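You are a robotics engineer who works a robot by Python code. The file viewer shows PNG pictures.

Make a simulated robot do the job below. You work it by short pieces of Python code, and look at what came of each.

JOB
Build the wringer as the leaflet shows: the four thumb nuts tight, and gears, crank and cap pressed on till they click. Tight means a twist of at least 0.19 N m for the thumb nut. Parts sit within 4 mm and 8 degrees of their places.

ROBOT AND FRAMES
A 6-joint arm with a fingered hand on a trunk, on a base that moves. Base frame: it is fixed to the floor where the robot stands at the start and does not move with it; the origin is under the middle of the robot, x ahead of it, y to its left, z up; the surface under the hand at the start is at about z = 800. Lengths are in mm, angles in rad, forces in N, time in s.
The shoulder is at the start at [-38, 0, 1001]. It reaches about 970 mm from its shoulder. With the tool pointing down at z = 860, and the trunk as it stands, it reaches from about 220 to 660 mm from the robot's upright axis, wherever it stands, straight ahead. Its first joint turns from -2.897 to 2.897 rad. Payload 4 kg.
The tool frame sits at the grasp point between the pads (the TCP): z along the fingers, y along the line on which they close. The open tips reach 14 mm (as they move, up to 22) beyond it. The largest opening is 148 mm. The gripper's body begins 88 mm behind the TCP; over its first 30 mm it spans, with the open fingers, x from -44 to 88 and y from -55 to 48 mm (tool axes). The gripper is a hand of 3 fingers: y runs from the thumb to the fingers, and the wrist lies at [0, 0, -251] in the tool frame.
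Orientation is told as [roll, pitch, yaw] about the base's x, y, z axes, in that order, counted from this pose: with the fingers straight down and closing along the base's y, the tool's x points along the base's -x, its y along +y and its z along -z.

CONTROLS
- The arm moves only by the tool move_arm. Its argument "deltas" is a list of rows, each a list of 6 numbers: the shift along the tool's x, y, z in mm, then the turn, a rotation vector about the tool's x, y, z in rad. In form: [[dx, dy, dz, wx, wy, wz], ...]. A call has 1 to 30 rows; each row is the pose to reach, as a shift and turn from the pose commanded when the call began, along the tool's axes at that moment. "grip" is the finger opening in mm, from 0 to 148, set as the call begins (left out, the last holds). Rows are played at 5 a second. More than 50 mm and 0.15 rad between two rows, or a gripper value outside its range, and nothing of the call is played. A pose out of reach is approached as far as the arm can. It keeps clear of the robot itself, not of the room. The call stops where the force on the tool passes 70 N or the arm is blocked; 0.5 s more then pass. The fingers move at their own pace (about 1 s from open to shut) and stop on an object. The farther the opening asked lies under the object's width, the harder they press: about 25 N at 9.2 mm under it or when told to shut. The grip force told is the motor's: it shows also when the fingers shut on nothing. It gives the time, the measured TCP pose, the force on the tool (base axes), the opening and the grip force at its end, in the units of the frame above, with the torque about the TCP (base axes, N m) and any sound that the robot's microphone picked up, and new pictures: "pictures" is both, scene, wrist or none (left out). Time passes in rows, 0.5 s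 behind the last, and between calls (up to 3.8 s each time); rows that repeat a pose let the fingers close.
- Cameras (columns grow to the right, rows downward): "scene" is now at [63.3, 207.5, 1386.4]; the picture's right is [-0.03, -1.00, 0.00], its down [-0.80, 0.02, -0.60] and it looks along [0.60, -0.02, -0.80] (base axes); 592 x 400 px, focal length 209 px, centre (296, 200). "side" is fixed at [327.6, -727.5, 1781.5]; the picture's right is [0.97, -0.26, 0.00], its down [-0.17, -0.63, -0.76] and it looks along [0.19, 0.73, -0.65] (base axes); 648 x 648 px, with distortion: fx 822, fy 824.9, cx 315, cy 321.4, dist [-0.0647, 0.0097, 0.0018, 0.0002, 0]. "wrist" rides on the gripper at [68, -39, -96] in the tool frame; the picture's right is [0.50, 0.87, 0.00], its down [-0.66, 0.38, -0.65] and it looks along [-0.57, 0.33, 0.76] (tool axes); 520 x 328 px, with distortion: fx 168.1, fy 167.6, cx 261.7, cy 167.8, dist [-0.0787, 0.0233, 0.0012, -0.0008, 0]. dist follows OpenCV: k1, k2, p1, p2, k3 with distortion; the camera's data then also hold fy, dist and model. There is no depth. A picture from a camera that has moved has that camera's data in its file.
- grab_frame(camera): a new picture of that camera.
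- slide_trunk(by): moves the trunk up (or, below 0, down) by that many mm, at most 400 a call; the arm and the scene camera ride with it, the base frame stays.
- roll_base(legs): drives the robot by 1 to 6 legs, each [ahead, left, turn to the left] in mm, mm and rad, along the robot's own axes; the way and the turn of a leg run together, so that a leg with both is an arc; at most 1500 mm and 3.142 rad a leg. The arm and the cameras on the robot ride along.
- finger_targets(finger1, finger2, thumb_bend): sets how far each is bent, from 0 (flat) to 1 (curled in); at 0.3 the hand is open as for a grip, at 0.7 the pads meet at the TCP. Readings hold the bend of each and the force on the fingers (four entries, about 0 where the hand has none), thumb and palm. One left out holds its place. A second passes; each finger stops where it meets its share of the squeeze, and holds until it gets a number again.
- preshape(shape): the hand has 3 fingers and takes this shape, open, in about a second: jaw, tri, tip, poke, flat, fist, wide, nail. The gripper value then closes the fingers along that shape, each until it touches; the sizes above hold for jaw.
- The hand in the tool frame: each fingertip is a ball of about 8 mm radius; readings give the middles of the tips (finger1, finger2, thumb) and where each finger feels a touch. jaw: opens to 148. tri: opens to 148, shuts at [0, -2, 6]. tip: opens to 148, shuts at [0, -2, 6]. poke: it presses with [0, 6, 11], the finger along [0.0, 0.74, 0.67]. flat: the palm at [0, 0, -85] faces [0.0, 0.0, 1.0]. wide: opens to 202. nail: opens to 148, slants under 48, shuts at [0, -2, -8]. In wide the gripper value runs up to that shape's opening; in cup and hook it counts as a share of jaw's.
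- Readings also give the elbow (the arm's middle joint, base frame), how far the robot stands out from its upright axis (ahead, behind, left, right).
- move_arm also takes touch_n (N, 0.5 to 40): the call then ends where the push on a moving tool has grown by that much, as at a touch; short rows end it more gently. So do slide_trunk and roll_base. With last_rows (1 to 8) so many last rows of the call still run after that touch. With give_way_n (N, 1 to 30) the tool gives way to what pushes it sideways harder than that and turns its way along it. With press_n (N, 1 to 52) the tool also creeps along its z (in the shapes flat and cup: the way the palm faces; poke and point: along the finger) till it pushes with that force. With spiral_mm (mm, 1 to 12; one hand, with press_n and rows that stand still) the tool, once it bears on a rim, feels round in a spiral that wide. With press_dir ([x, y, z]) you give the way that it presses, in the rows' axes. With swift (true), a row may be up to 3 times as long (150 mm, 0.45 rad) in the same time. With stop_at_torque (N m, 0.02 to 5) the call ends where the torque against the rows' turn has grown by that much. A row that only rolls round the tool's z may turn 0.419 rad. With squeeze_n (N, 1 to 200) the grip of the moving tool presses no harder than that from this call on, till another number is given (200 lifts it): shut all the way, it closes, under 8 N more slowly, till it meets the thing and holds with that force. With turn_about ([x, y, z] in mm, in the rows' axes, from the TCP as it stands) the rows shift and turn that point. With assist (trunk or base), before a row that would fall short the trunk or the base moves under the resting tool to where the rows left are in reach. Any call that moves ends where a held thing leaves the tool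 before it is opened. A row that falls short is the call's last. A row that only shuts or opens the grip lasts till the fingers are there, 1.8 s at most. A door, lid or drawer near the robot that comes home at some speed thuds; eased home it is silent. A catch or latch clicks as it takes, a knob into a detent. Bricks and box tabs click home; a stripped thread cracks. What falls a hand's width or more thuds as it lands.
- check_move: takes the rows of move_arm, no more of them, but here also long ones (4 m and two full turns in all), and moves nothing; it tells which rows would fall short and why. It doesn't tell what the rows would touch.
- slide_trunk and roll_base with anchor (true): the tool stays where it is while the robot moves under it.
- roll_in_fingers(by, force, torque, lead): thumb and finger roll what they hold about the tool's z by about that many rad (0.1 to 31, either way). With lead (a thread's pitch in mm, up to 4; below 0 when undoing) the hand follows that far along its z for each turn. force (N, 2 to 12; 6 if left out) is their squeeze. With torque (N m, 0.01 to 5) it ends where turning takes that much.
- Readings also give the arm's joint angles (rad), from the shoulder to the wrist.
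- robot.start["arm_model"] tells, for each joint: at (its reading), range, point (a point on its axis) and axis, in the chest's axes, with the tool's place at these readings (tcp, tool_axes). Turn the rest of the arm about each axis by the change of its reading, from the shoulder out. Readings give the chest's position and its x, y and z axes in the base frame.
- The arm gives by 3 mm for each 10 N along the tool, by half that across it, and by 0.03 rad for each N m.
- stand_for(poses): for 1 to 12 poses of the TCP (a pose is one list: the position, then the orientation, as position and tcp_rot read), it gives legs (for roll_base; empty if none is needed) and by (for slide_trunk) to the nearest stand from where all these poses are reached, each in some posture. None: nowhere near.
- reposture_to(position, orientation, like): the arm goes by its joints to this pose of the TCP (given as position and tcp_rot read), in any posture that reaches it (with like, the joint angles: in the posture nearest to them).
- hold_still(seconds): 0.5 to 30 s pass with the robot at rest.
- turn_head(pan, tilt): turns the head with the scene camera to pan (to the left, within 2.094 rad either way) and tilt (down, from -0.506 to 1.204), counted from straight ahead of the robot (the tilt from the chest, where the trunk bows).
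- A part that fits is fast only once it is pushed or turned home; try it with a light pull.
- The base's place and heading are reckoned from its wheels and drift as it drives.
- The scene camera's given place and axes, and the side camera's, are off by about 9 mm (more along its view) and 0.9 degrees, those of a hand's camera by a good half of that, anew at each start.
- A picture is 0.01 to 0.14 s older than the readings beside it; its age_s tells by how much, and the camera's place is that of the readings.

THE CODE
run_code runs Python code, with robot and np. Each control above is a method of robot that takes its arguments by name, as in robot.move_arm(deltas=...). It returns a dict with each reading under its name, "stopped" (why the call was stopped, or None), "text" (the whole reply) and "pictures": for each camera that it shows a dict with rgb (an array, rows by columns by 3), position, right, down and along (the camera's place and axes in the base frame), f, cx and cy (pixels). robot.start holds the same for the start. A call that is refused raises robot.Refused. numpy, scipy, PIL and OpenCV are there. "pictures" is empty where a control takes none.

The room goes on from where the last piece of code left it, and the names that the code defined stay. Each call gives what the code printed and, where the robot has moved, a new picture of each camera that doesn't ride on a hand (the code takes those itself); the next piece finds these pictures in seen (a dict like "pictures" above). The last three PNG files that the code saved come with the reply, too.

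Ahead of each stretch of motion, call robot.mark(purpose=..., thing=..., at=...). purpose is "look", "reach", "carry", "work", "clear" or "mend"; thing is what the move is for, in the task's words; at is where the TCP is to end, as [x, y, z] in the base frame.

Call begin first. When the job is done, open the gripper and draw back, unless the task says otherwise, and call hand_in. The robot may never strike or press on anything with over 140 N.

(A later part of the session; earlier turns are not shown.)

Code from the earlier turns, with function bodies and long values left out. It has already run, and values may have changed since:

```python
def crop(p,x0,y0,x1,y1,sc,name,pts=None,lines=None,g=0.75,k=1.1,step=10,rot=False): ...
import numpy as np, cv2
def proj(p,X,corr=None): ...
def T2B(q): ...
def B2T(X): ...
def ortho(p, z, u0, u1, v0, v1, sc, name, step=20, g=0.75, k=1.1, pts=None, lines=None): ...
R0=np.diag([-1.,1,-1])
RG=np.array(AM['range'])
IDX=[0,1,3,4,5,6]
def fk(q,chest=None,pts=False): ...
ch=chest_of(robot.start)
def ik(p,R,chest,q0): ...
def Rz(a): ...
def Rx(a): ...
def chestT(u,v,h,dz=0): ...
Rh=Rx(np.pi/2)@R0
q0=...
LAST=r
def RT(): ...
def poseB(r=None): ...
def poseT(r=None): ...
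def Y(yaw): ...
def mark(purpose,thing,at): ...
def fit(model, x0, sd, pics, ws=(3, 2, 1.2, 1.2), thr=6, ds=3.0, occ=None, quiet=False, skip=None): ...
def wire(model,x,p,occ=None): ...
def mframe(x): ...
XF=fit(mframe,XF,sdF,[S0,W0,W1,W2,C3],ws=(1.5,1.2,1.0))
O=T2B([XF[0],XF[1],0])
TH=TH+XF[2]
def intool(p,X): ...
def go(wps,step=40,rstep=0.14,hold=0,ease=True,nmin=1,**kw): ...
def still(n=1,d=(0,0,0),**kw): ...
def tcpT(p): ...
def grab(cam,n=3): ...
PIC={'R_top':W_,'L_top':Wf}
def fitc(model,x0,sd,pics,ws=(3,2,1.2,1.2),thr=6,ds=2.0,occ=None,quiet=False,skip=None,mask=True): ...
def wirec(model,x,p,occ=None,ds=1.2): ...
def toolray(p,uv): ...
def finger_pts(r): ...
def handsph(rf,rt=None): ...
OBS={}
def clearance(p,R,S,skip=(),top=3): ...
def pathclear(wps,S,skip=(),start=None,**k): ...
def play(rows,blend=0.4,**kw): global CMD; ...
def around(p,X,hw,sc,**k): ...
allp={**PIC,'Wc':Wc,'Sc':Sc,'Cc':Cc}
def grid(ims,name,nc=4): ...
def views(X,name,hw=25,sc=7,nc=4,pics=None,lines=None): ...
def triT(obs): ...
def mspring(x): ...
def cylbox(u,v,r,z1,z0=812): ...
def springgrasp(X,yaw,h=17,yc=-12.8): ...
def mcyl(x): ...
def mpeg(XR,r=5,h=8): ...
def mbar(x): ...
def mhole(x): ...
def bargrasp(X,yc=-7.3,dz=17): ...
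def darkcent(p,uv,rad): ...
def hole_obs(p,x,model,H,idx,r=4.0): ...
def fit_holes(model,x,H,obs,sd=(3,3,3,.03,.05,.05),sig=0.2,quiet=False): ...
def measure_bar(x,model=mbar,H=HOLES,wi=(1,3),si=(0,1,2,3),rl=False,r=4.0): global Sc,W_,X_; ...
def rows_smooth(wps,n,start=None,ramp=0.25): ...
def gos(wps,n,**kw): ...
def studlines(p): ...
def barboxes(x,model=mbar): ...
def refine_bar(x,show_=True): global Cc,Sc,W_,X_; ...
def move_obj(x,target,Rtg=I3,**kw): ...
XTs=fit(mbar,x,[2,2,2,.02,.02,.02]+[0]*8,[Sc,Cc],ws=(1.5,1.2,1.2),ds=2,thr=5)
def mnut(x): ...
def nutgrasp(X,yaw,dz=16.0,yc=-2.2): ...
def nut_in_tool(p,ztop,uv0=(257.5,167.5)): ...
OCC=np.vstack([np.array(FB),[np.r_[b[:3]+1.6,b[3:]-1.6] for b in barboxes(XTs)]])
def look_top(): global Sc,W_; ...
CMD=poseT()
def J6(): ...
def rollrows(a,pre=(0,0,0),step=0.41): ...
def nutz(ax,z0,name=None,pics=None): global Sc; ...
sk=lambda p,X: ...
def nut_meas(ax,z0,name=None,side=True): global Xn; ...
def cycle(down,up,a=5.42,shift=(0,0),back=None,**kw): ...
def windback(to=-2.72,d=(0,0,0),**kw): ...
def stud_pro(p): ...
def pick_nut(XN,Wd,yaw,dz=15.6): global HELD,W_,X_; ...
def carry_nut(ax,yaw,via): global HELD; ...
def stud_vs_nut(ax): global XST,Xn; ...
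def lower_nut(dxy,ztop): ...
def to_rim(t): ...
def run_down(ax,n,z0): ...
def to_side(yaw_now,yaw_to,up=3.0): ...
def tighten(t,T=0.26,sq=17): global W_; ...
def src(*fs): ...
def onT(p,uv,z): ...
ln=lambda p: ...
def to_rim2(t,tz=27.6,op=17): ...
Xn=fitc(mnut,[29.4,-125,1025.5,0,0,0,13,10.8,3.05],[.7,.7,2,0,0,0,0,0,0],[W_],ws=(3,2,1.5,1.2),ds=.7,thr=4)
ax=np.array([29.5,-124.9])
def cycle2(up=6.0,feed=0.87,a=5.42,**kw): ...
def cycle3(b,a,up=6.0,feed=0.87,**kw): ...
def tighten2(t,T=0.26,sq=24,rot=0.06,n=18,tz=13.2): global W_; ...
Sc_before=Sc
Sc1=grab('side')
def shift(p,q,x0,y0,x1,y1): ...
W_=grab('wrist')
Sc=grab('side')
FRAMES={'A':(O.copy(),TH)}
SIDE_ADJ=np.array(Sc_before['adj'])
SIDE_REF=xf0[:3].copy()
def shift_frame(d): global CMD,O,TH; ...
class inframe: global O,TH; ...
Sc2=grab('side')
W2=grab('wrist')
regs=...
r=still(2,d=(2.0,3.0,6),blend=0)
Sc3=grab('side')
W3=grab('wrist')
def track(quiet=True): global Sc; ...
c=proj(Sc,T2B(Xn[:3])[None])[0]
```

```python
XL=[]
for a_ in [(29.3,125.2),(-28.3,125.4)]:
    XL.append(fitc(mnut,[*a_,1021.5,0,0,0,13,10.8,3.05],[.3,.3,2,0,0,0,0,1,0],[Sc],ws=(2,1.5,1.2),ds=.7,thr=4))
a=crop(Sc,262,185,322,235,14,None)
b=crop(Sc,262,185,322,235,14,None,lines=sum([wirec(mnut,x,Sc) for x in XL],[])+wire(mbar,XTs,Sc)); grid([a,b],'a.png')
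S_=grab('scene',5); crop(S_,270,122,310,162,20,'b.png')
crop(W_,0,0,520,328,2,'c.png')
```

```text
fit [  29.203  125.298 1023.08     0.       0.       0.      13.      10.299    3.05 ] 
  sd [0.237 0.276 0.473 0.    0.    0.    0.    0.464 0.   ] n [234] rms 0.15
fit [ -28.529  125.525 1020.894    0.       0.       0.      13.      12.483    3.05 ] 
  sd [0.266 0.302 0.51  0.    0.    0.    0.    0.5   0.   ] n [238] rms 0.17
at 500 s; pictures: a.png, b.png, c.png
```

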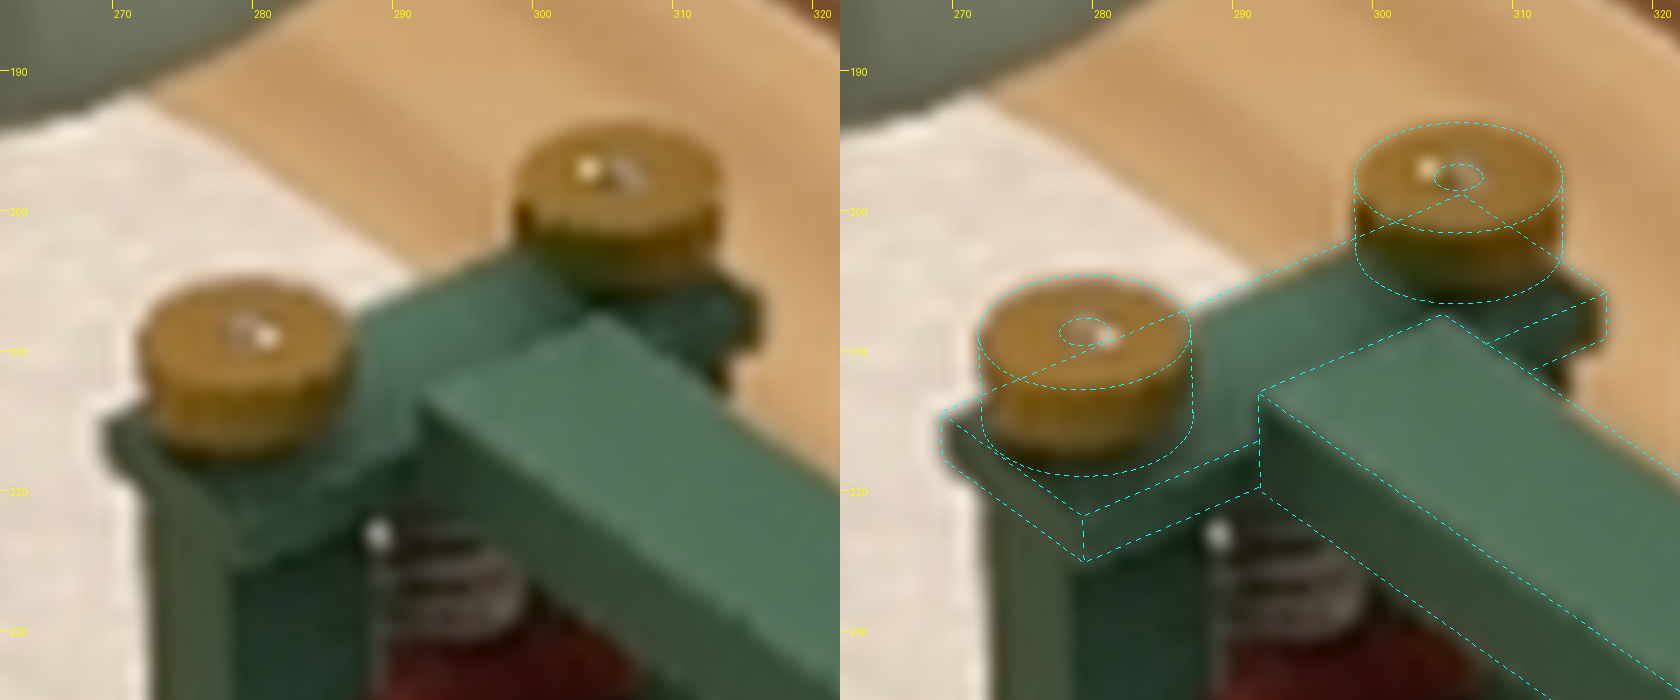

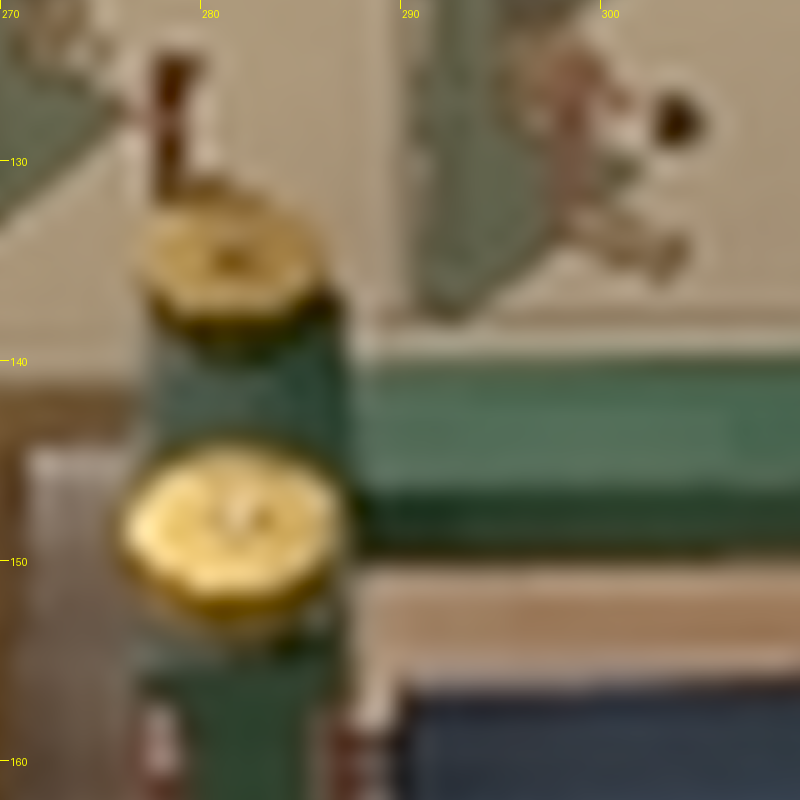

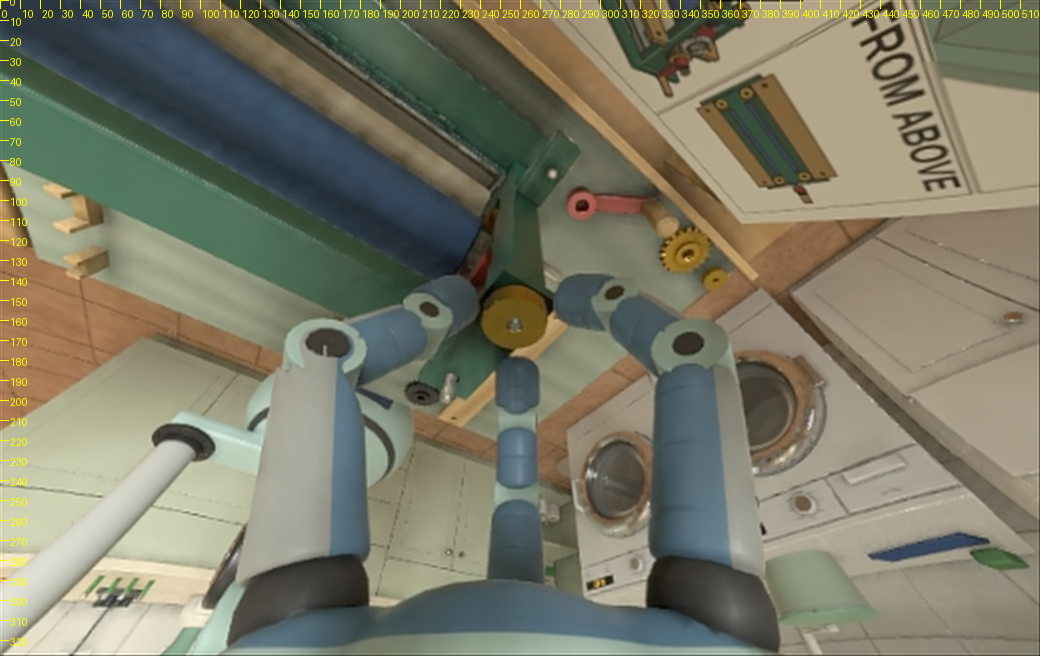

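```python
mark('work','thumb nut',[29.2,-124.8,1036])
r=play([[1.6,-1.3,2.5,0,0,0.0],[2.2,-1.8,5.2,0,0,0.0]],blend=0)
r=play([[0,0,0,0,0,0]],grip=4,squeeze_n=24,blend=0)
def Ft(r):
    R=poseB(r)[1]; return (R.T@np.array(r['contact_force'])).round(1)
print('F tool',Ft(r))
W_=grab('wrist'); ims=[crop(W_,205,120,315,210,4,None)]
def step(a,yc=-3.0,dx=0,dy=0,dz=0,n=2,**kw):
    rows=[]
    for i in range(n):
        b=a*(i+1)/n; c=np.array([0,yc,0]); p=c-Rz(b)@c+np.array([dx,dy,dz])*(i+1)/n
        rows.append([*p,0,0,b])
    r=play(rows,blend=0,**kw); print('   F tool',Ft(r),'Mz',r['moment'][2]); return r
for i in range(3):
    r=step(0.1); W_=grab('wrist',1); ims.append(crop(W_,205,120,315,210,4,None))
    if r['moment'][2]>0.24 or np.hypot(*r['contact_force'][:2])>11: break
grid(ims,'a.png')
```

```text
t 500.3 T [  29.4 -125.  1036.5] rpy [ 0.002  0.001 -3.022] F [-0.5 -1.2  1.8] M [ 0.01  0.04 -0.01] open 35.1 gf 0.0 stop None
   tips [[22.0, 12.1, 6.3], [-21.9, 13.0, 6.1], [0.5, -25.3, 5.9]] bend [0.61, 0.61, 0.6] ff [0.1, 0.0, 0.0, 0.0, 0.1, 0.0] q [0.02 0.4  1.1  0.   1.45 1.44]
    joints allow a turn about the tool's z of [1.571, -4.363]
t 501.5 T [  29.5 -124.9 1034.8] rpy [ 0.001  0.001 -3.024] F [0.9 1.6 0.4] M [ 0.    0.03 -0.03] open 17.1 gf 21.5 stop None
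   tips [[12.5, 8.3, 4.1], [-12.4, 5.9, 4.8], [0.4, -15.5, 4.7]] bend [0.67, 0.67, 0.65] ff [11.4, 12.5, 0.0, 0.1, 12.8, 0.0] q [0.02 0.4  1.1  0.   1.45 1.44]
    mean force [-0.27, -0.02, 2.51]
    touch [[10.5, 6.4, 4.2], [-10.9, 6.1, 5.7], [-1.1, -12.5, 4.3]]
    joints allow a turn about the tool's z of [1.571, -4.363]
F tool [ 1.1 -1.5 -0.4]
t 502.4 T [  29.4 -124.9 1034.5] rpy [ 0.003  0.004 -3.124] F [-3.3 -0.2 -0.3] M [-0.02  0.03  0.06] open 16.8 gf 23.6 stop None
   tips [[12.1, 6.6, 4.1], [-12.0, 6.5, 4.9], [0.4, -14.4, 5.6]] bend [0.68, 0.67, 0.66] ff [21.8, 21.8, 0.0, 0.0, 21.6, 0.0] q [0.02 0.39 1.1  0.   1.44 1.53]
    touch [[10.3, 7.3, 4.1], [-11.1, 6.2, 4.7], [-0.5, -13.6, 4.6]]
    joints allow a turn about the tool's z of [1.396, -4.538]
   F tool [-3.4  0.1  0.3] Mz 0.06
t 503.2 T [  29.6 -123.4 1034.7] rpy [0.002 0.003 3.06 ] F [-1.2 -2.3  1.1] M [-0.01 -0.02  0.14] open 16.8 gf 24.0 stop None
   tips [[13.1, 7.0, 3.9], [-10.1, 6.6, 5.1], [0.4, -14.4, 5.6]] bend [0.67, 0.68, 0.66] ff [24.1, 20.4, 0.0, 0.1, 20.7, 0.1] q [0.02 0.39 1.1  0.   1.44 1.63]
    touch [[12.3, 6.3, 3.9], [-9.3, 6.3, 5.1], [0.2, -11.7, 4.4]]
    joints allow a turn about the tool's z of [1.222, -4.538]
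   F tool [-1.   2.4 -1.1] Mz 0.14
t 503.8 T [  29.5 -123.4 1034.8] rpy [0.002 0.001 2.965] F [-0.3 -0.2  0.2] M [0.   0.   0.18] open 16.2 gf 24.0 stop None
   tips [[12.6, 6.5, 4.6], [-10.1, 6.6, 5.1], [0.4, -14.4, 5.6]] bend [0.67, 0.68, 0.66] ff [23.6, 20.7, 0.1, 0.0, 21.6, 0.0] q [0.02 0.39 1.11 0.   1.44 1.73]
    touch [[12.3, 6.1, 5.2], [-9.9, 5.9, 5.2], [-0.6, -12.0, 5.6]]
    joints allow a turn about the tool's z of [1.222, -4.712]
   F tool [-0.3  0.2 -0.2] Mz 0.18
at 504 s; pictures: scene, side, a.png
```

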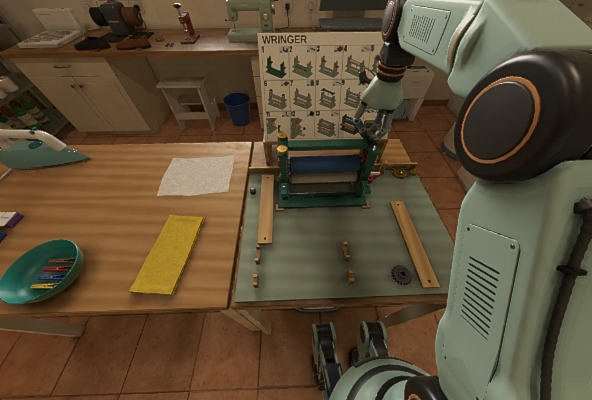

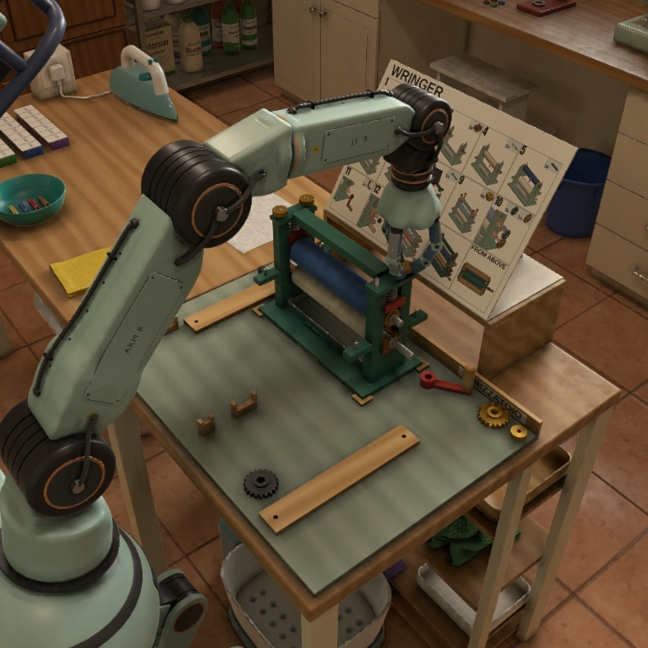

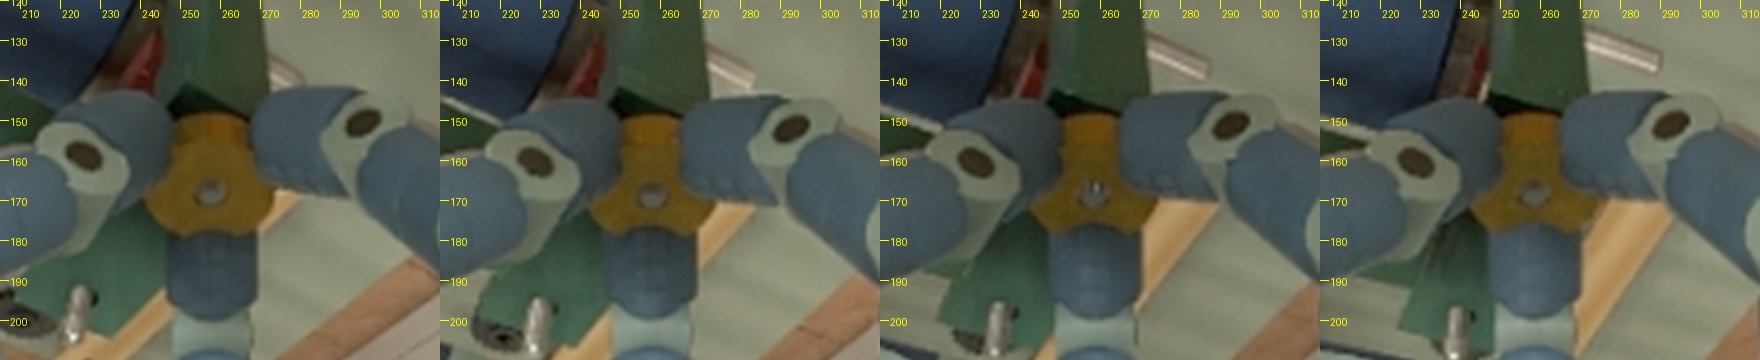

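```python
ims=[]
for i in range(3):
    r=step(0.1); W_=grab('wrist',1); ims.append(crop(W_,205,120,315,210,4,None))
    lag=r['fingertips'][0][1]*0.866-r['fingertips'][0][0]*0.5
    if r['moment'][2]>0.245 or np.hypot(*r['contact_force'][:2])>9 or lag<-3: break
grid(ims,'a.png')
```

```text
t 504.9 T [  29.7 -123.4 1034.9] rpy [0.001 0.005 2.867] F [-0.2  0.3  0.9] M [-0.01 -0.01  0.26] open 16.5 gf 23.6 stop None
   tips [[11.9, 6.6, 3.6], [-12.1, 7.6, 4.8], [0.4, -14.4, 5.6]] bend [0.67, 0.68, 0.66] ff [23.2, 21.7, 0.1, 0.1, 21.9, 0.1] q [0.02 0.39 1.11 0.   1.44 1.83]
    touch [[10.4, 7.5, 4.2], [-11.2, 6.2, 4.9], [0.3, -13.9, 5.0]]
    joints allow a turn about the tool's z of [1.047, -4.712]
   F tool [-0.3 -0.2 -0.9] Mz 0.26
at 505 s; pictures: scene, side, a.png
```

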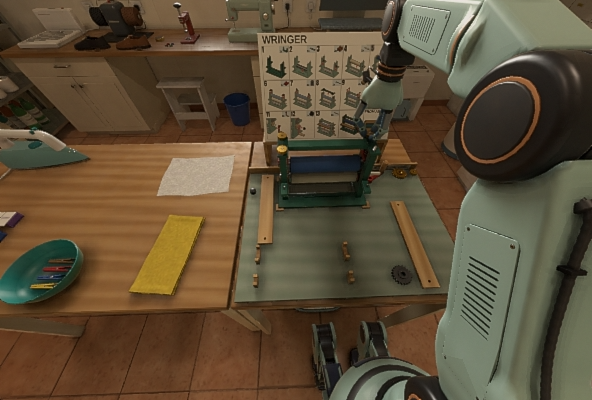

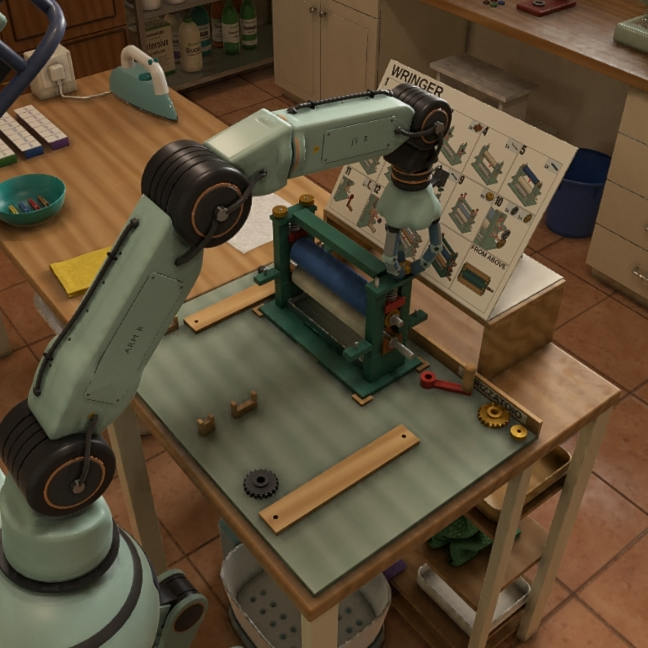

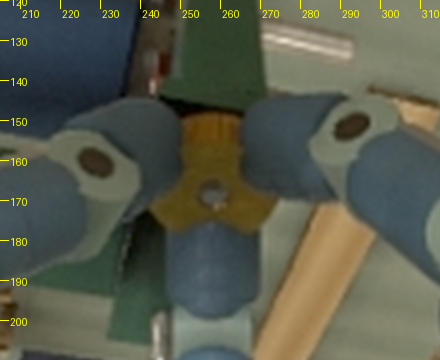

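```python
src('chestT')
print(LAST['chest position'],LAST['trunk travel left (down, up)'],robot.start['chest position'],robot.start['chest axes'],robot.start['trunk travel left (down, up)'])
print(RG, IDX)
ch=chestT(); print(ch)
q0=np.array(LAST['joint angles'])
for P,R_ in [([75,-388,837],Y(-1.05)),([37,-352,827],Y(-1.05))]:
    q,e=ik(np.array(P,float),R_,ch,q0*np.array([1,1,1,1,1,1,0])); print(P,q[IDX].round(2),round(e,2))
Rh=Rx(np.pi/2)@R0; print(Rh.round(2))
for dz in(0,80,160):
  for pitch in (None,0):
    cR=ch[1] if pitch is None else Rz(np.arctan2(ch[1][1,0],ch[1][0,0]))
    for P in([0,-215,897],[0,-150,897],[0,-190,947]):
        q,e=ik(np.array(P,float),Rh@Rz(1.57),(ch[0]+[0,0,dz],cR),np.array([0.5,0.5,0,1.3,1.3,1.8,0])); print(dz,pitch,P,q[IDX].round(2),round(e,2))
```

```text
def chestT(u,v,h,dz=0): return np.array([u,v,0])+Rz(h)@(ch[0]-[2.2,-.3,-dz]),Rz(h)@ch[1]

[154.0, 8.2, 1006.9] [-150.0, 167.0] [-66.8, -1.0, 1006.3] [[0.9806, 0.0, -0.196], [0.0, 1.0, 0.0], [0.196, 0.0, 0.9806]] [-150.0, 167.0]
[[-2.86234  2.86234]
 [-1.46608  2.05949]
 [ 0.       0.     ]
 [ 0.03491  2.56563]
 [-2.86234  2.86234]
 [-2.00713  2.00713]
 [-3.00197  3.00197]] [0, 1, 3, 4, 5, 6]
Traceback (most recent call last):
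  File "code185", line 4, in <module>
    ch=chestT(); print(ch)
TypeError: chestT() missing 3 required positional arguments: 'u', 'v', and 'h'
at 505 s; pictures: none, as the robot has not moved
```

```python
def chest_now(): return B2T(np.array(LAST['chest position'])),RT().T@np.array(LAST['chest axes']).T
cn=chest_now(); print(cn)
q0=np.array(LAST['joint angles']); print(fk(q0,cn)[0],poseT()[0])
for P,R_ in [([75,-388,837],Y(-1.05)),([37,-352,827],Y(-1.05))]:
    q,e=ik(np.array(P,float),R_,cn,q0*np.array([1,1,1,1,1,1,0])); print(P,q[IDX].round(2),round(e,2))
Rh=Rx(np.pi/2)@R0; print(Rh.round(2))
for dv in (0,-80,-160):
 for dz in(0,80,160):
    for P in([0,-215,897],[0,-150,897],[0,-190,947]):
        q,e=ik(np.array(P,float),Rh@Rz(1.57),(cn[0]+[0,dv,dz],cn[1]),np.array([0.5,0.5,0,1.3,1.3,1.8,0])); print(dv,dz,P,q[IDX].round(2),round(e,2))
```

```text
(array([-588.0356806 , -114.15378207, 1006.9       ]), array([[ 0.98062277, -0.0001817 ,  0.19622436],
       [ 0.00019581,  0.99997735,  0.00001822],
       [-0.1962    ,  0.        ,  0.9806    ]]))
[  28.58246588 -124.86803618 1035.41894613] [  29.72761809 -123.39049109 1034.9       ]
[75, -388, 837] [ 0.43  0.89  0.77  0.08  1.3  -0.96] 0.0
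[37, -352, 827] [ 0.4   0.72  1.15  0.09  1.09 -0.95] 0.0
[[-1.  0.  0.]
 [ 0.  0.  1.]
 [ 0.  1. -0.]]
0 0 [0, -215, 897] [ 0.55  1.08  1.    1.28  2.05 -0.78] 0.0
0 0 [0, -150, 897] [ 0.47  0.98  1.21  1.29  1.95 -0.87] 0.0
0 0 [0, -190, 947] [ 0.53  0.94  1.13  1.3   2.03 -0.76] 0.0
0 80 [0, -215, 897] [ 0.54  1.26  0.87  1.26  2.02 -0.83] 0.0
0 80 [0, -150, 897] [ 0.46  1.15  1.1   1.27  1.92 -0.93] 0.0
0 80 [0, -190, 947] [ 0.52  1.1   1.05  1.27  2.   -0.85] 0.0
0 160 [0, -215, 897] [ 0.53  1.5   0.59  1.29  2.03 -0.78] 0.0
0 160 [0, -150, 897] [ 0.45  1.36  0.9   1.28  1.91 -0.94] 0.01
0 160 [0, -190, 947] [ 0.51  1.29  0.9   1.26  1.98 -0.88] 0.0
-80 0 [0, -215, 897] [ 0.45  0.96  1.24  1.29  1.93 -0.88] 0.0
-80 0 [0, -150, 897] [ 0.35  0.9   1.38  1.34  1.83 -0.94] 0.0
-80 0 [0, -190, 947] [ 0.42  0.84  1.33  1.33  1.91 -0.84] 0.0
-80 80 [0, -215, 897] [ 0.44  1.14  1.14  1.28  1.9  -0.95] 0.0
-80 80 [0, -150, 897] [ 0.34  1.07  1.28  1.33  1.81 -1.01] 0.0
-80 80 [0, -190, 947] [ 0.41  1.    1.27  1.3   1.88 -0.94] 0.01
-80 160 [0, -215, 897] [ 0.43  1.34  0.95  1.28  1.89 -0.96] 0.0
-80 160 [0, -150, 897] [ 0.33  1.27  1.11  1.33  1.8  -1.04] 0.0
-80 160 [0, -190, 947] [ 0.4   1.18  1.14  1.29  1.86 -0.99] 0.0
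-160 0 [0, -215, 897] [ 0.33  0.89  1.4   1.35  1.81 -0.94] 0.0
-160 0 [0, -150, 897] [ 0.22  0.85  1.49  1.42  1.73 -0.97] 0.01
-160 0 [0, -190, 947] [ 0.29  0.77  1.47  1.39  1.8  -0.89] 0.0
-160 80 [0, -215, 897] [ 0.32  1.06  1.3   1.34  1.79 -1.02] 0.0
-160 80 [0, -150, 897] [ 0.21  1.02  1.39  1.41  1.71 -1.05] 0.0
-160 80 [0, -190, 947] [ 0.28  0.93  1.41  1.37  1.77 -0.99] 0.02
-160 160 [0, -215, 897] [ 0.31  1.26  1.14  1.34  1.78 -1.05] 0.0
-160 160 [0, -150, 897] [ 0.21  1.22  1.24  1.41  1.7  -1.09] 0.0
-160 160 [0, -190, 947] [ 0.28  1.11  1.29  1.36  1.75 -1.05] 0.0
at 505 s; pictures: none, as the robot has not moved
```

```python
OBS['nutFR']=cylbox(29.3,-124.8,14,1034,1019); OBS.pop('n3',None)
OBS['gold']=cylbox(75,-308,28,826)
N4=np.array([75.,-361.5,823.5])
Rg=Y(-1.05); ptip=np.array([24.1,12.8,14.7])
pg=N4-Rg@ptip; print(pg)
p0,R_0=CMD
wps=[(p0+[0,0,26],R_0),([38,-200,1068],Y(-2.8)),([55,-320,1010],Y(-1.9)),(pg+[-3,3,75],Y(-1.2)),(pg+[0,0,22],Rg)]
print(pathclear(wps,handsph(27),skip=('nutFR','stud1-1','top0','top1','top2'),step=40))
mark('clear','thumb nut',p0+[0,0,26])
r=play([[0,0,0,0,0,0],[0,0,-2,0,0,0]],grip=38,blend=0)
mark('reach','thumb nut',pg)
r=go(wps,step=40)
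W_=grab('wrist'); Sc=grab('side'); PIC['n4_hover']=W_
crop(W_,0,0,520,328,2,'a.png')
```

```text
[  75.88844497 -388.77380915  838.2       ]
(21, [(17.7, 'wall', [76.0, -389.0, 860.0]), (25.1, 'stud-1-1', [29.0, -124.0, 1059.0]), (28.1, 'wall', [75.0, -388.0, 875.0])], (17.7, 'wall', [76.0, -389.0, 860.0]))
t 506.9 T [  29.6 -124.3 1038.8] rpy [0.002 0.005 2.86 ] F [ 0.3  1.1 -0.7] M [0.01 0.01 0.03] open 39.7 gf 0.0 stop None
   tips [[23.9, 13.6, 6.5], [-22.7, 14.2, 5.2], [0.1, -26.7, 5.0]] bend [0.6, 0.6, 0.59] ff [0.1, 0.0, 0.1, 0.0, 0.0, 0.0] q [0.02 0.39 1.1  0.   1.45 1.83]
    joints allow a turn about the tool's z of [1.047, -4.712]
t 511.1 T [  74.5 -389.7  858.9] rpy [-0.003  0.001 -1.053] F [0.1 0.1 0.9] M [-0.01  0.03 -0.01] open 39.7 gf 0.0 stop None
   tips [[23.9, 13.6, 6.5], [-22.7, 14.2, 5.2], [0.1, -26.7, 5.0]] bend [0.6, 0.6, 0.59] ff [0.0, 0.0, 0.1, 0.1, 0.0, 0.0] q [ 0.43  0.89  0.72  0.08  1.35 -0.96]
    joints allow a turn about the tool's z of [3.84, -1.92]
at 511 s; pictures: scene, side, a.png
```

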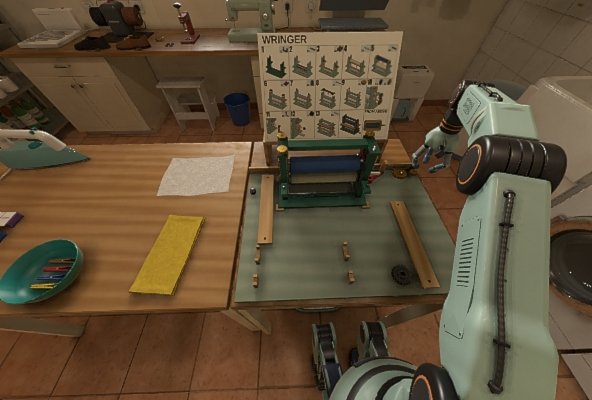

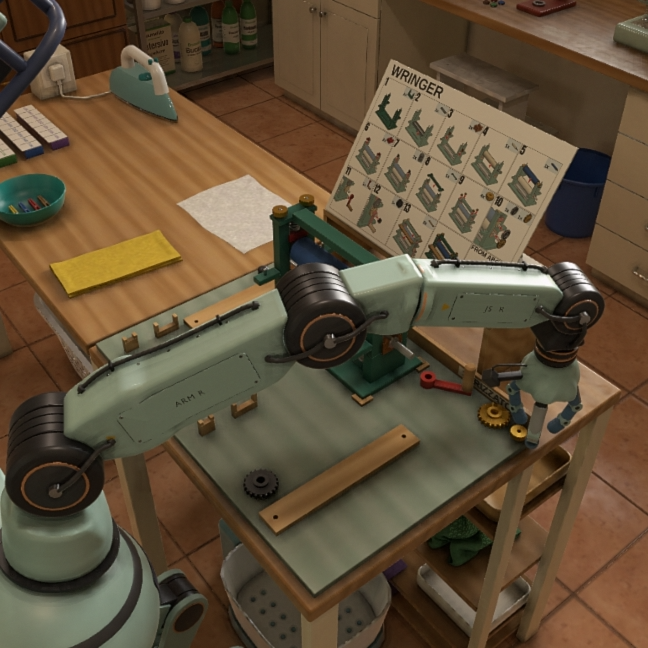

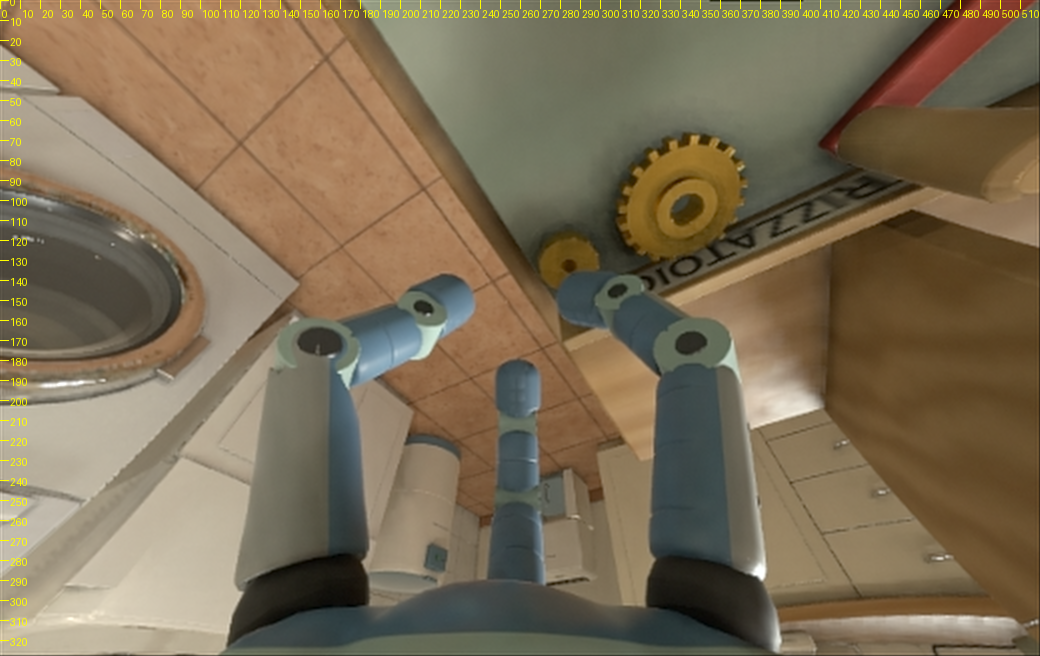

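```python
X4=fitc(mnut,[75,-361.5,812,0,0,0,13,10.8,3.05],[4,4,0.01,0,0,0,0,0,0],[W_],ws=(5,3,2,1.2),ds=1,thr=4)
print(intool(W_,X4[:3]+[0,0,10.8]),tcpT(W_)[0],CMD[0])
X4b=fitc(mnut,X4,[4,4,2,0,0,0,1,2,.5],[W_],ws=(2,1.2),ds=.7,thr=4)
crop(W_,255,55,395,175,8,'a.png',lines=wirec(mnut,X4,W_))
ortho(W_,820,30,120,-390,-270,9,'b.png',step=10)
Sc['adj']=SIDE_ADJ.copy()
crop(Sc,465,385,545,455,12,'c.png')
```

```text
fit [  74.93  -362.798  812.       0.       0.       0.      13.      10.8      3.05 ] 
  sd [0.1   0.084 0.01  0.    0.    0.    0.    0.    0.   ] n [135] rms 0.29
[22.74704044 13.14912303 37.11164642] [  74.8730237  -389.02509147  859.94502634] [  75.33294107 -389.13028392  859.68      ]
fit [  75.626 -362.92   812.242    0.       0.       0.      13.336    9.647    3.361] 
  sd [1.05  0.284 1.923 0.    0.    0.    0.206 0.723 0.132] n [194] rms 0.2
at 511 s; pictures: a.png, b.png, c.png
```

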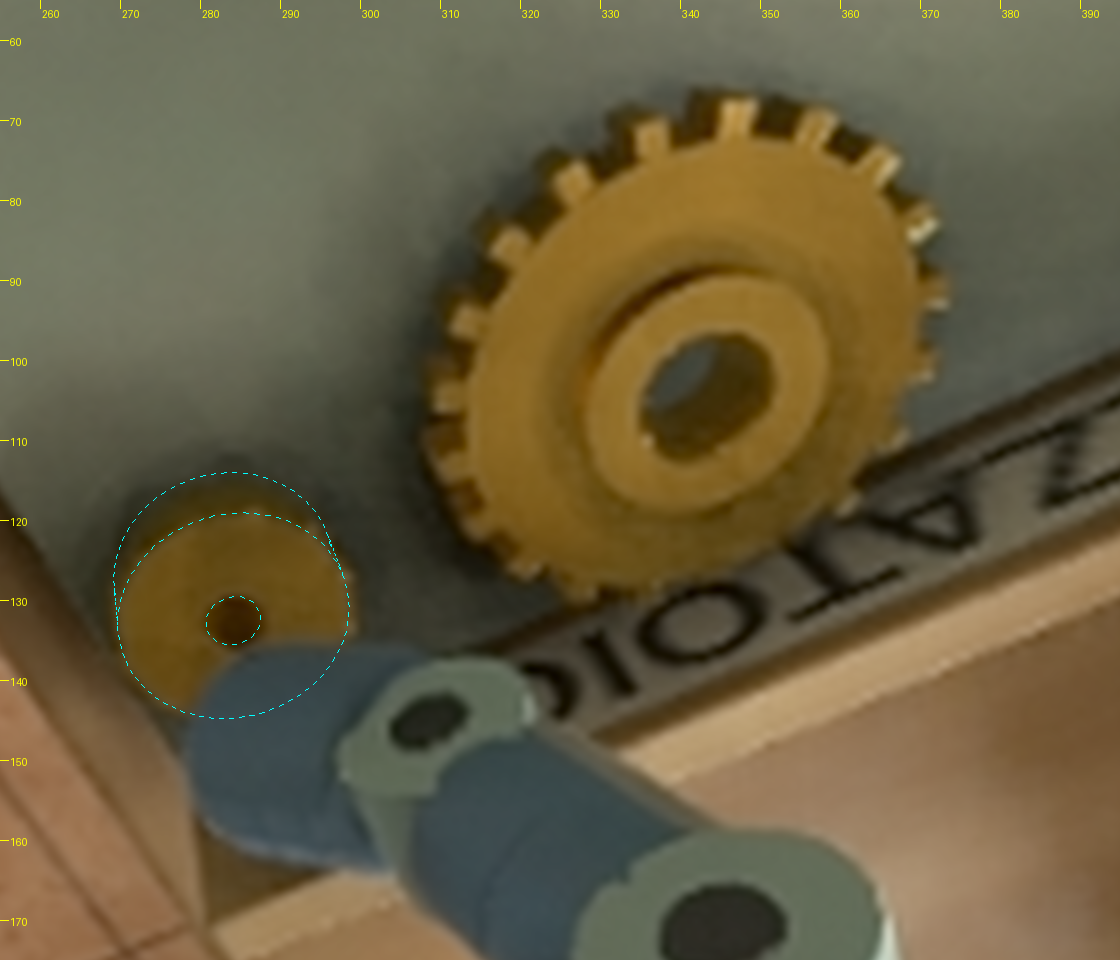

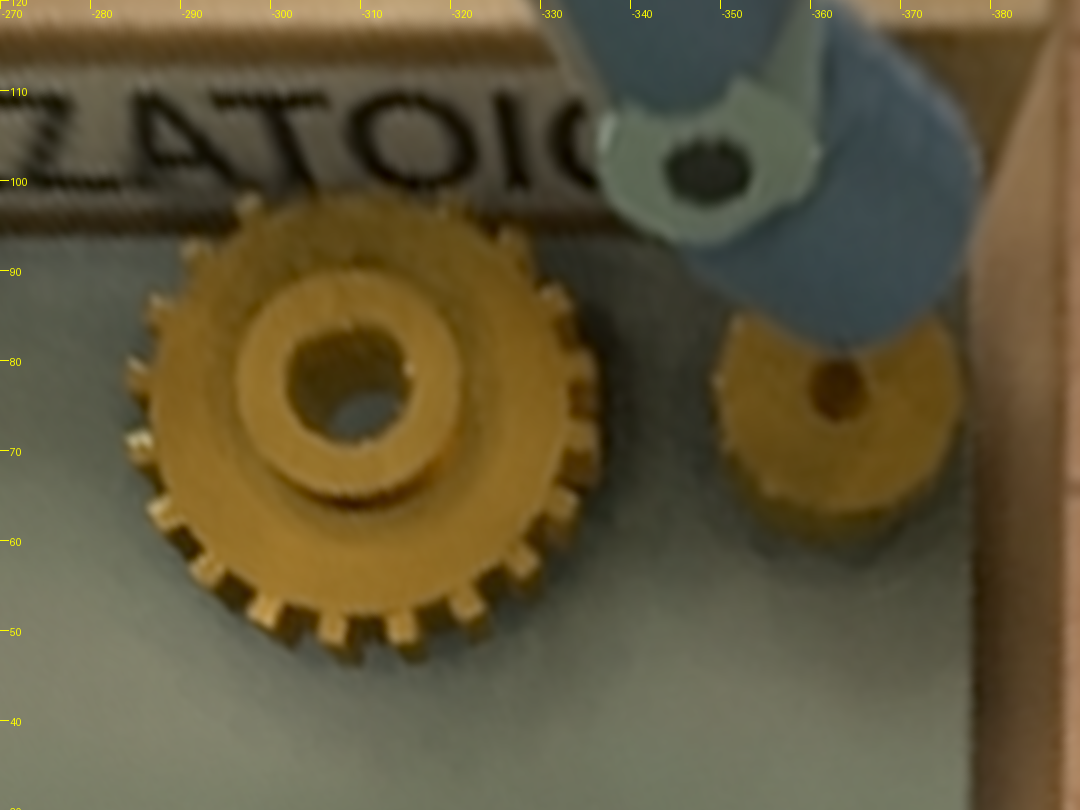

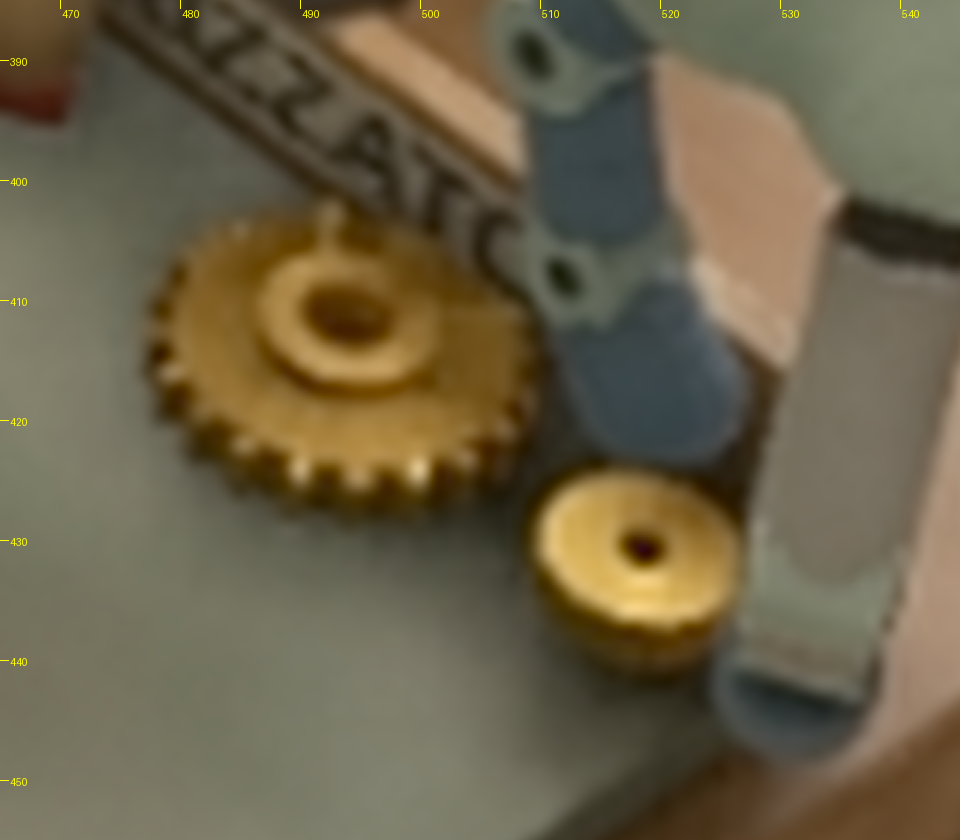

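```python
r=play([[-0.8,-0.3,d,0,0,0] for d in (5,10,15,19,21,22.5,24,25,26)],touch_n=2,blend=0)
W_=grab('wrist'); crop(W_,240,100,340,190,6,'a.png')
```

```text
t 512.8 T [  74.6 -390.7  841.8] rpy [-0.003  0.001 -1.055] F [0.6 0.4 1.3] M [0.03 0.02 0.01] open 39.8 gf 0.1 stop stopped in row 6: the force on the tool changed by as much as was asked; the commanded pose now lies on the row's line, as far along as the tool got
   tips [[22.4, 14.3, 5.9], [-22.7, 14.2, 5.2], [0.1, -26.7, 5.0]] bend [0.6, 0.6, 0.59] ff [0.6, 0.1, 0.1, 0.0, 0.0, 0.0] q [ 0.43  0.9   0.75  0.08  1.31 -0.96]
    touch [[22.1, 13.9, 15.3], None, None]
    joints allow a turn about the tool's z of [3.84, -1.92]
    stopped in row 6 the force on the tool changed by as much as was asked; the commanded pose now lies on the row's line, as far along as the tool got
at 513 s; pictures: scene, side, a.png
```

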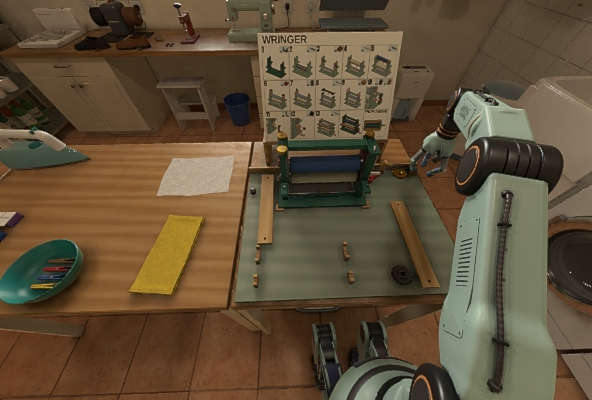

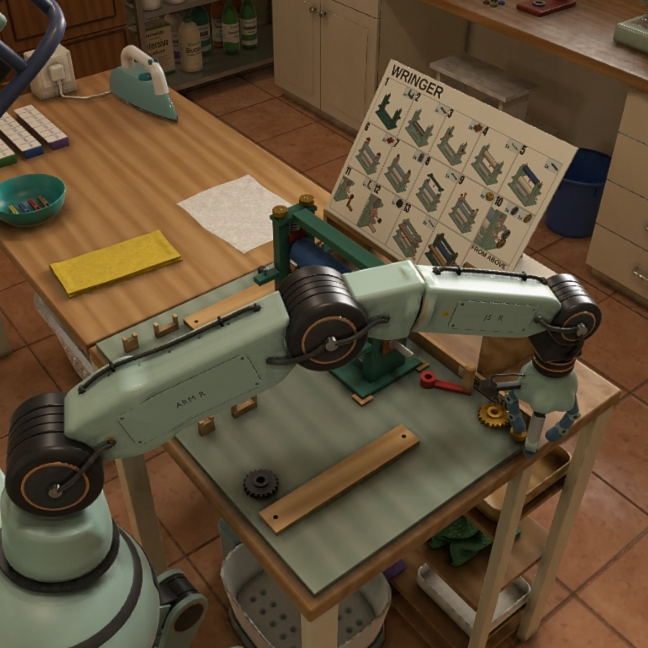

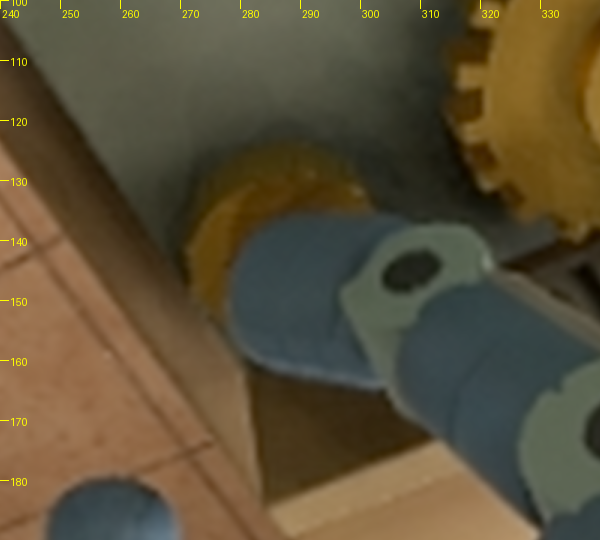

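```python
d=np.array([-40,10,0.])
mark('work','thumb nut',CMD[0]+d)
fr=[0,0.06,0.18,0.34,0.5,0.66,0.82,0.94,1]
r=play([np.r_[CMD[1].T@d*f,0,0,0] for f in fr],press_n=3,blend=0)
W_=grab('wrist'); crop(W_,200,70,380,210,6,'a.png')
```

```text
t 515.1 T [  34.2 -380.7  835. ] rpy [-0.003 -0.001 -1.055] F [ 0.2 -0.4 -0.1] M [-0.02  0.02 -0.02] open 39.4 gf 0.1 stop None
   tips [[24.8, 13.5, 6.0], [-22.7, 14.2, 5.2], [0.1, -26.7, 5.0]] bend [0.59, 0.6, 0.59] ff [0.0, 0.0, 0.1, 0.1, 0.0, 0.0] q [ 0.44  0.74  1.08  0.09  1.14 -0.98]
    joints allow a turn about the tool's z of [4.014, -1.92]
at 515 s; pictures: scene, side, a.png
```

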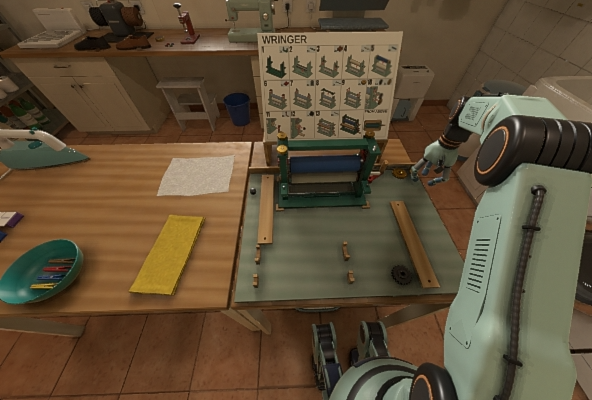

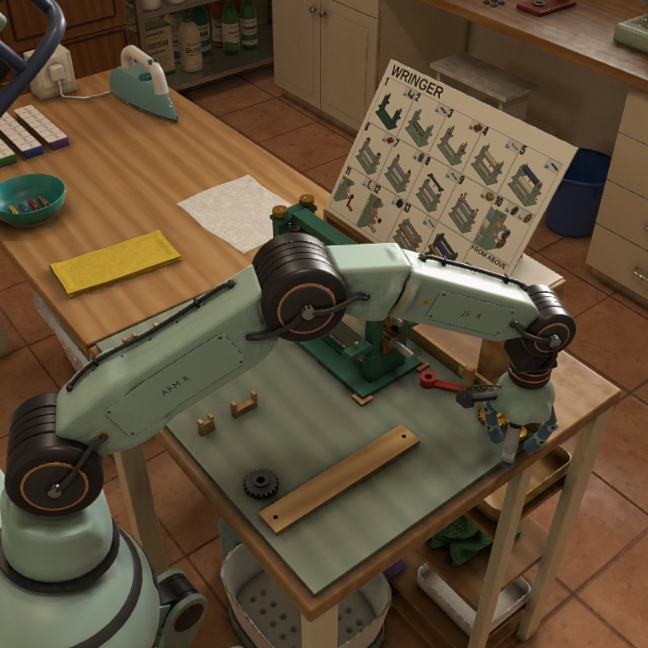

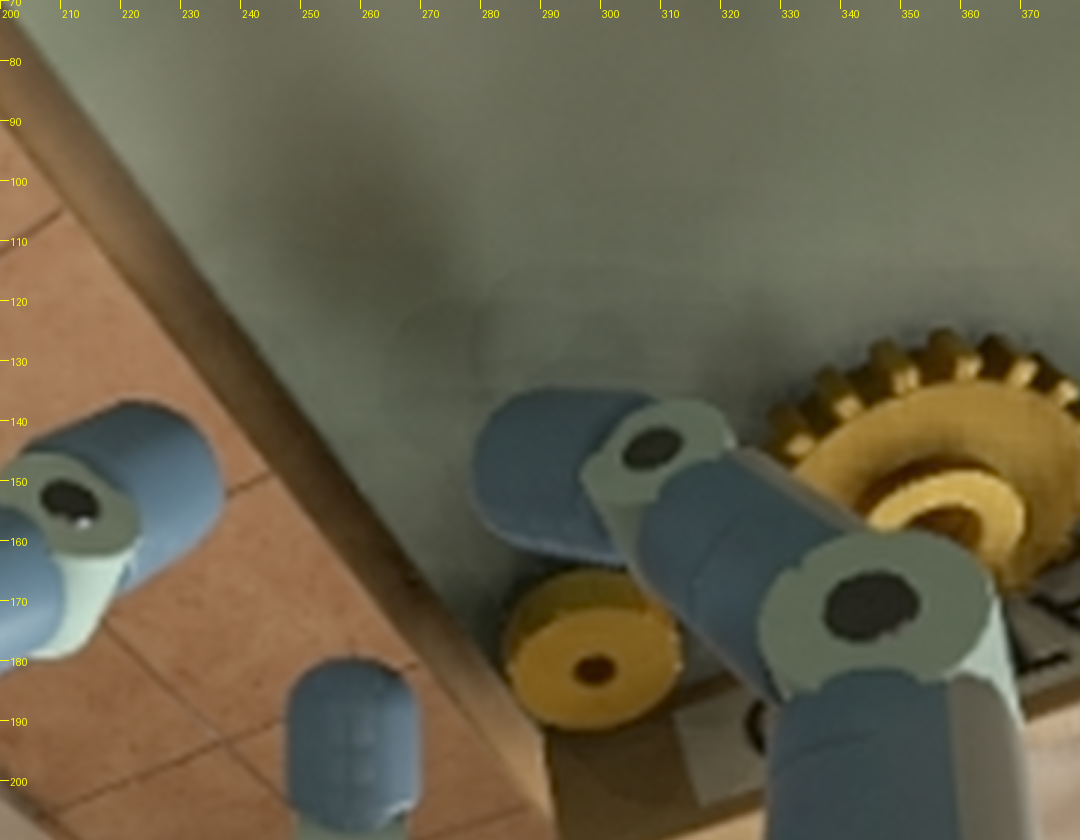

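```python
W4=W_; allp['n4_hover']=PIC['n4_hover']; allp['n4_low']=W4
c1=darkcent(PIC['n4_hover'],(284.2,132.3),4.5); c2=darkcent(W4,(299,181.6),4.5); print(c1,c2)
triT([('n4_hover',tuple(c1)),('n4_low',tuple(c2))])
for z in (822,824,826): print(z,onT(PIC['n4_hover'],c1,z).round(1),onT(W4,c2,z).round(1))
print('gear hub centre'); 
for z in (824,826,828): print(z,onT(PIC['n4_hover'],(343.3,104.6),z).round(1),onT(W4,(355.5,159),z).round(1))
print(tcpT(W4)[0],poseT()[0])
a=ortho(W4,824,40,120,-400,-320,8,None,step=10); b=ortho(PIC['n4_hover'],824,40,120,-400,-320,8,None,step=10); grid([a,b],'a.png')
a=ortho(W4,812,40,120,-400,-320,8,None,step=10); b=ortho(PIC['n4_hover'],812,40,120,-400,-320,8,None,step=10); grid([a,b],'b.png')
crop(W4,270,155,330,215,14,'c.png')
```

```text
[284.4811254  132.83451697] [299.12035273 181.79436361]
[  74.8 -361.8  824. ] [[0.8, -0.2], [-0.8, 0.2]]
822 [  75.7 -362.7  822. ] [  77.  -361.5  822. ]
824 [  74.6 -362.5  824. ] [  74.9 -361.   824. ]
826 [  73.5 -362.2  826. ] [  72.8 -360.5  826. ]
gear hub centre
824 [  75.2 -309.6  824. ] [  74.4 -309.4  824. ]
826 [  74.1 -310.1  826. ] [  72.4 -309.9  826. ]
828 [  73.  -310.6  828. ] [  70.3 -310.3  828. ]
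[  35.47862214 -380.64956576  835.66202424] [  34.18296006 -380.68269837  835.        ]
at 515 s; pictures: a.png, b.png, c.png
```

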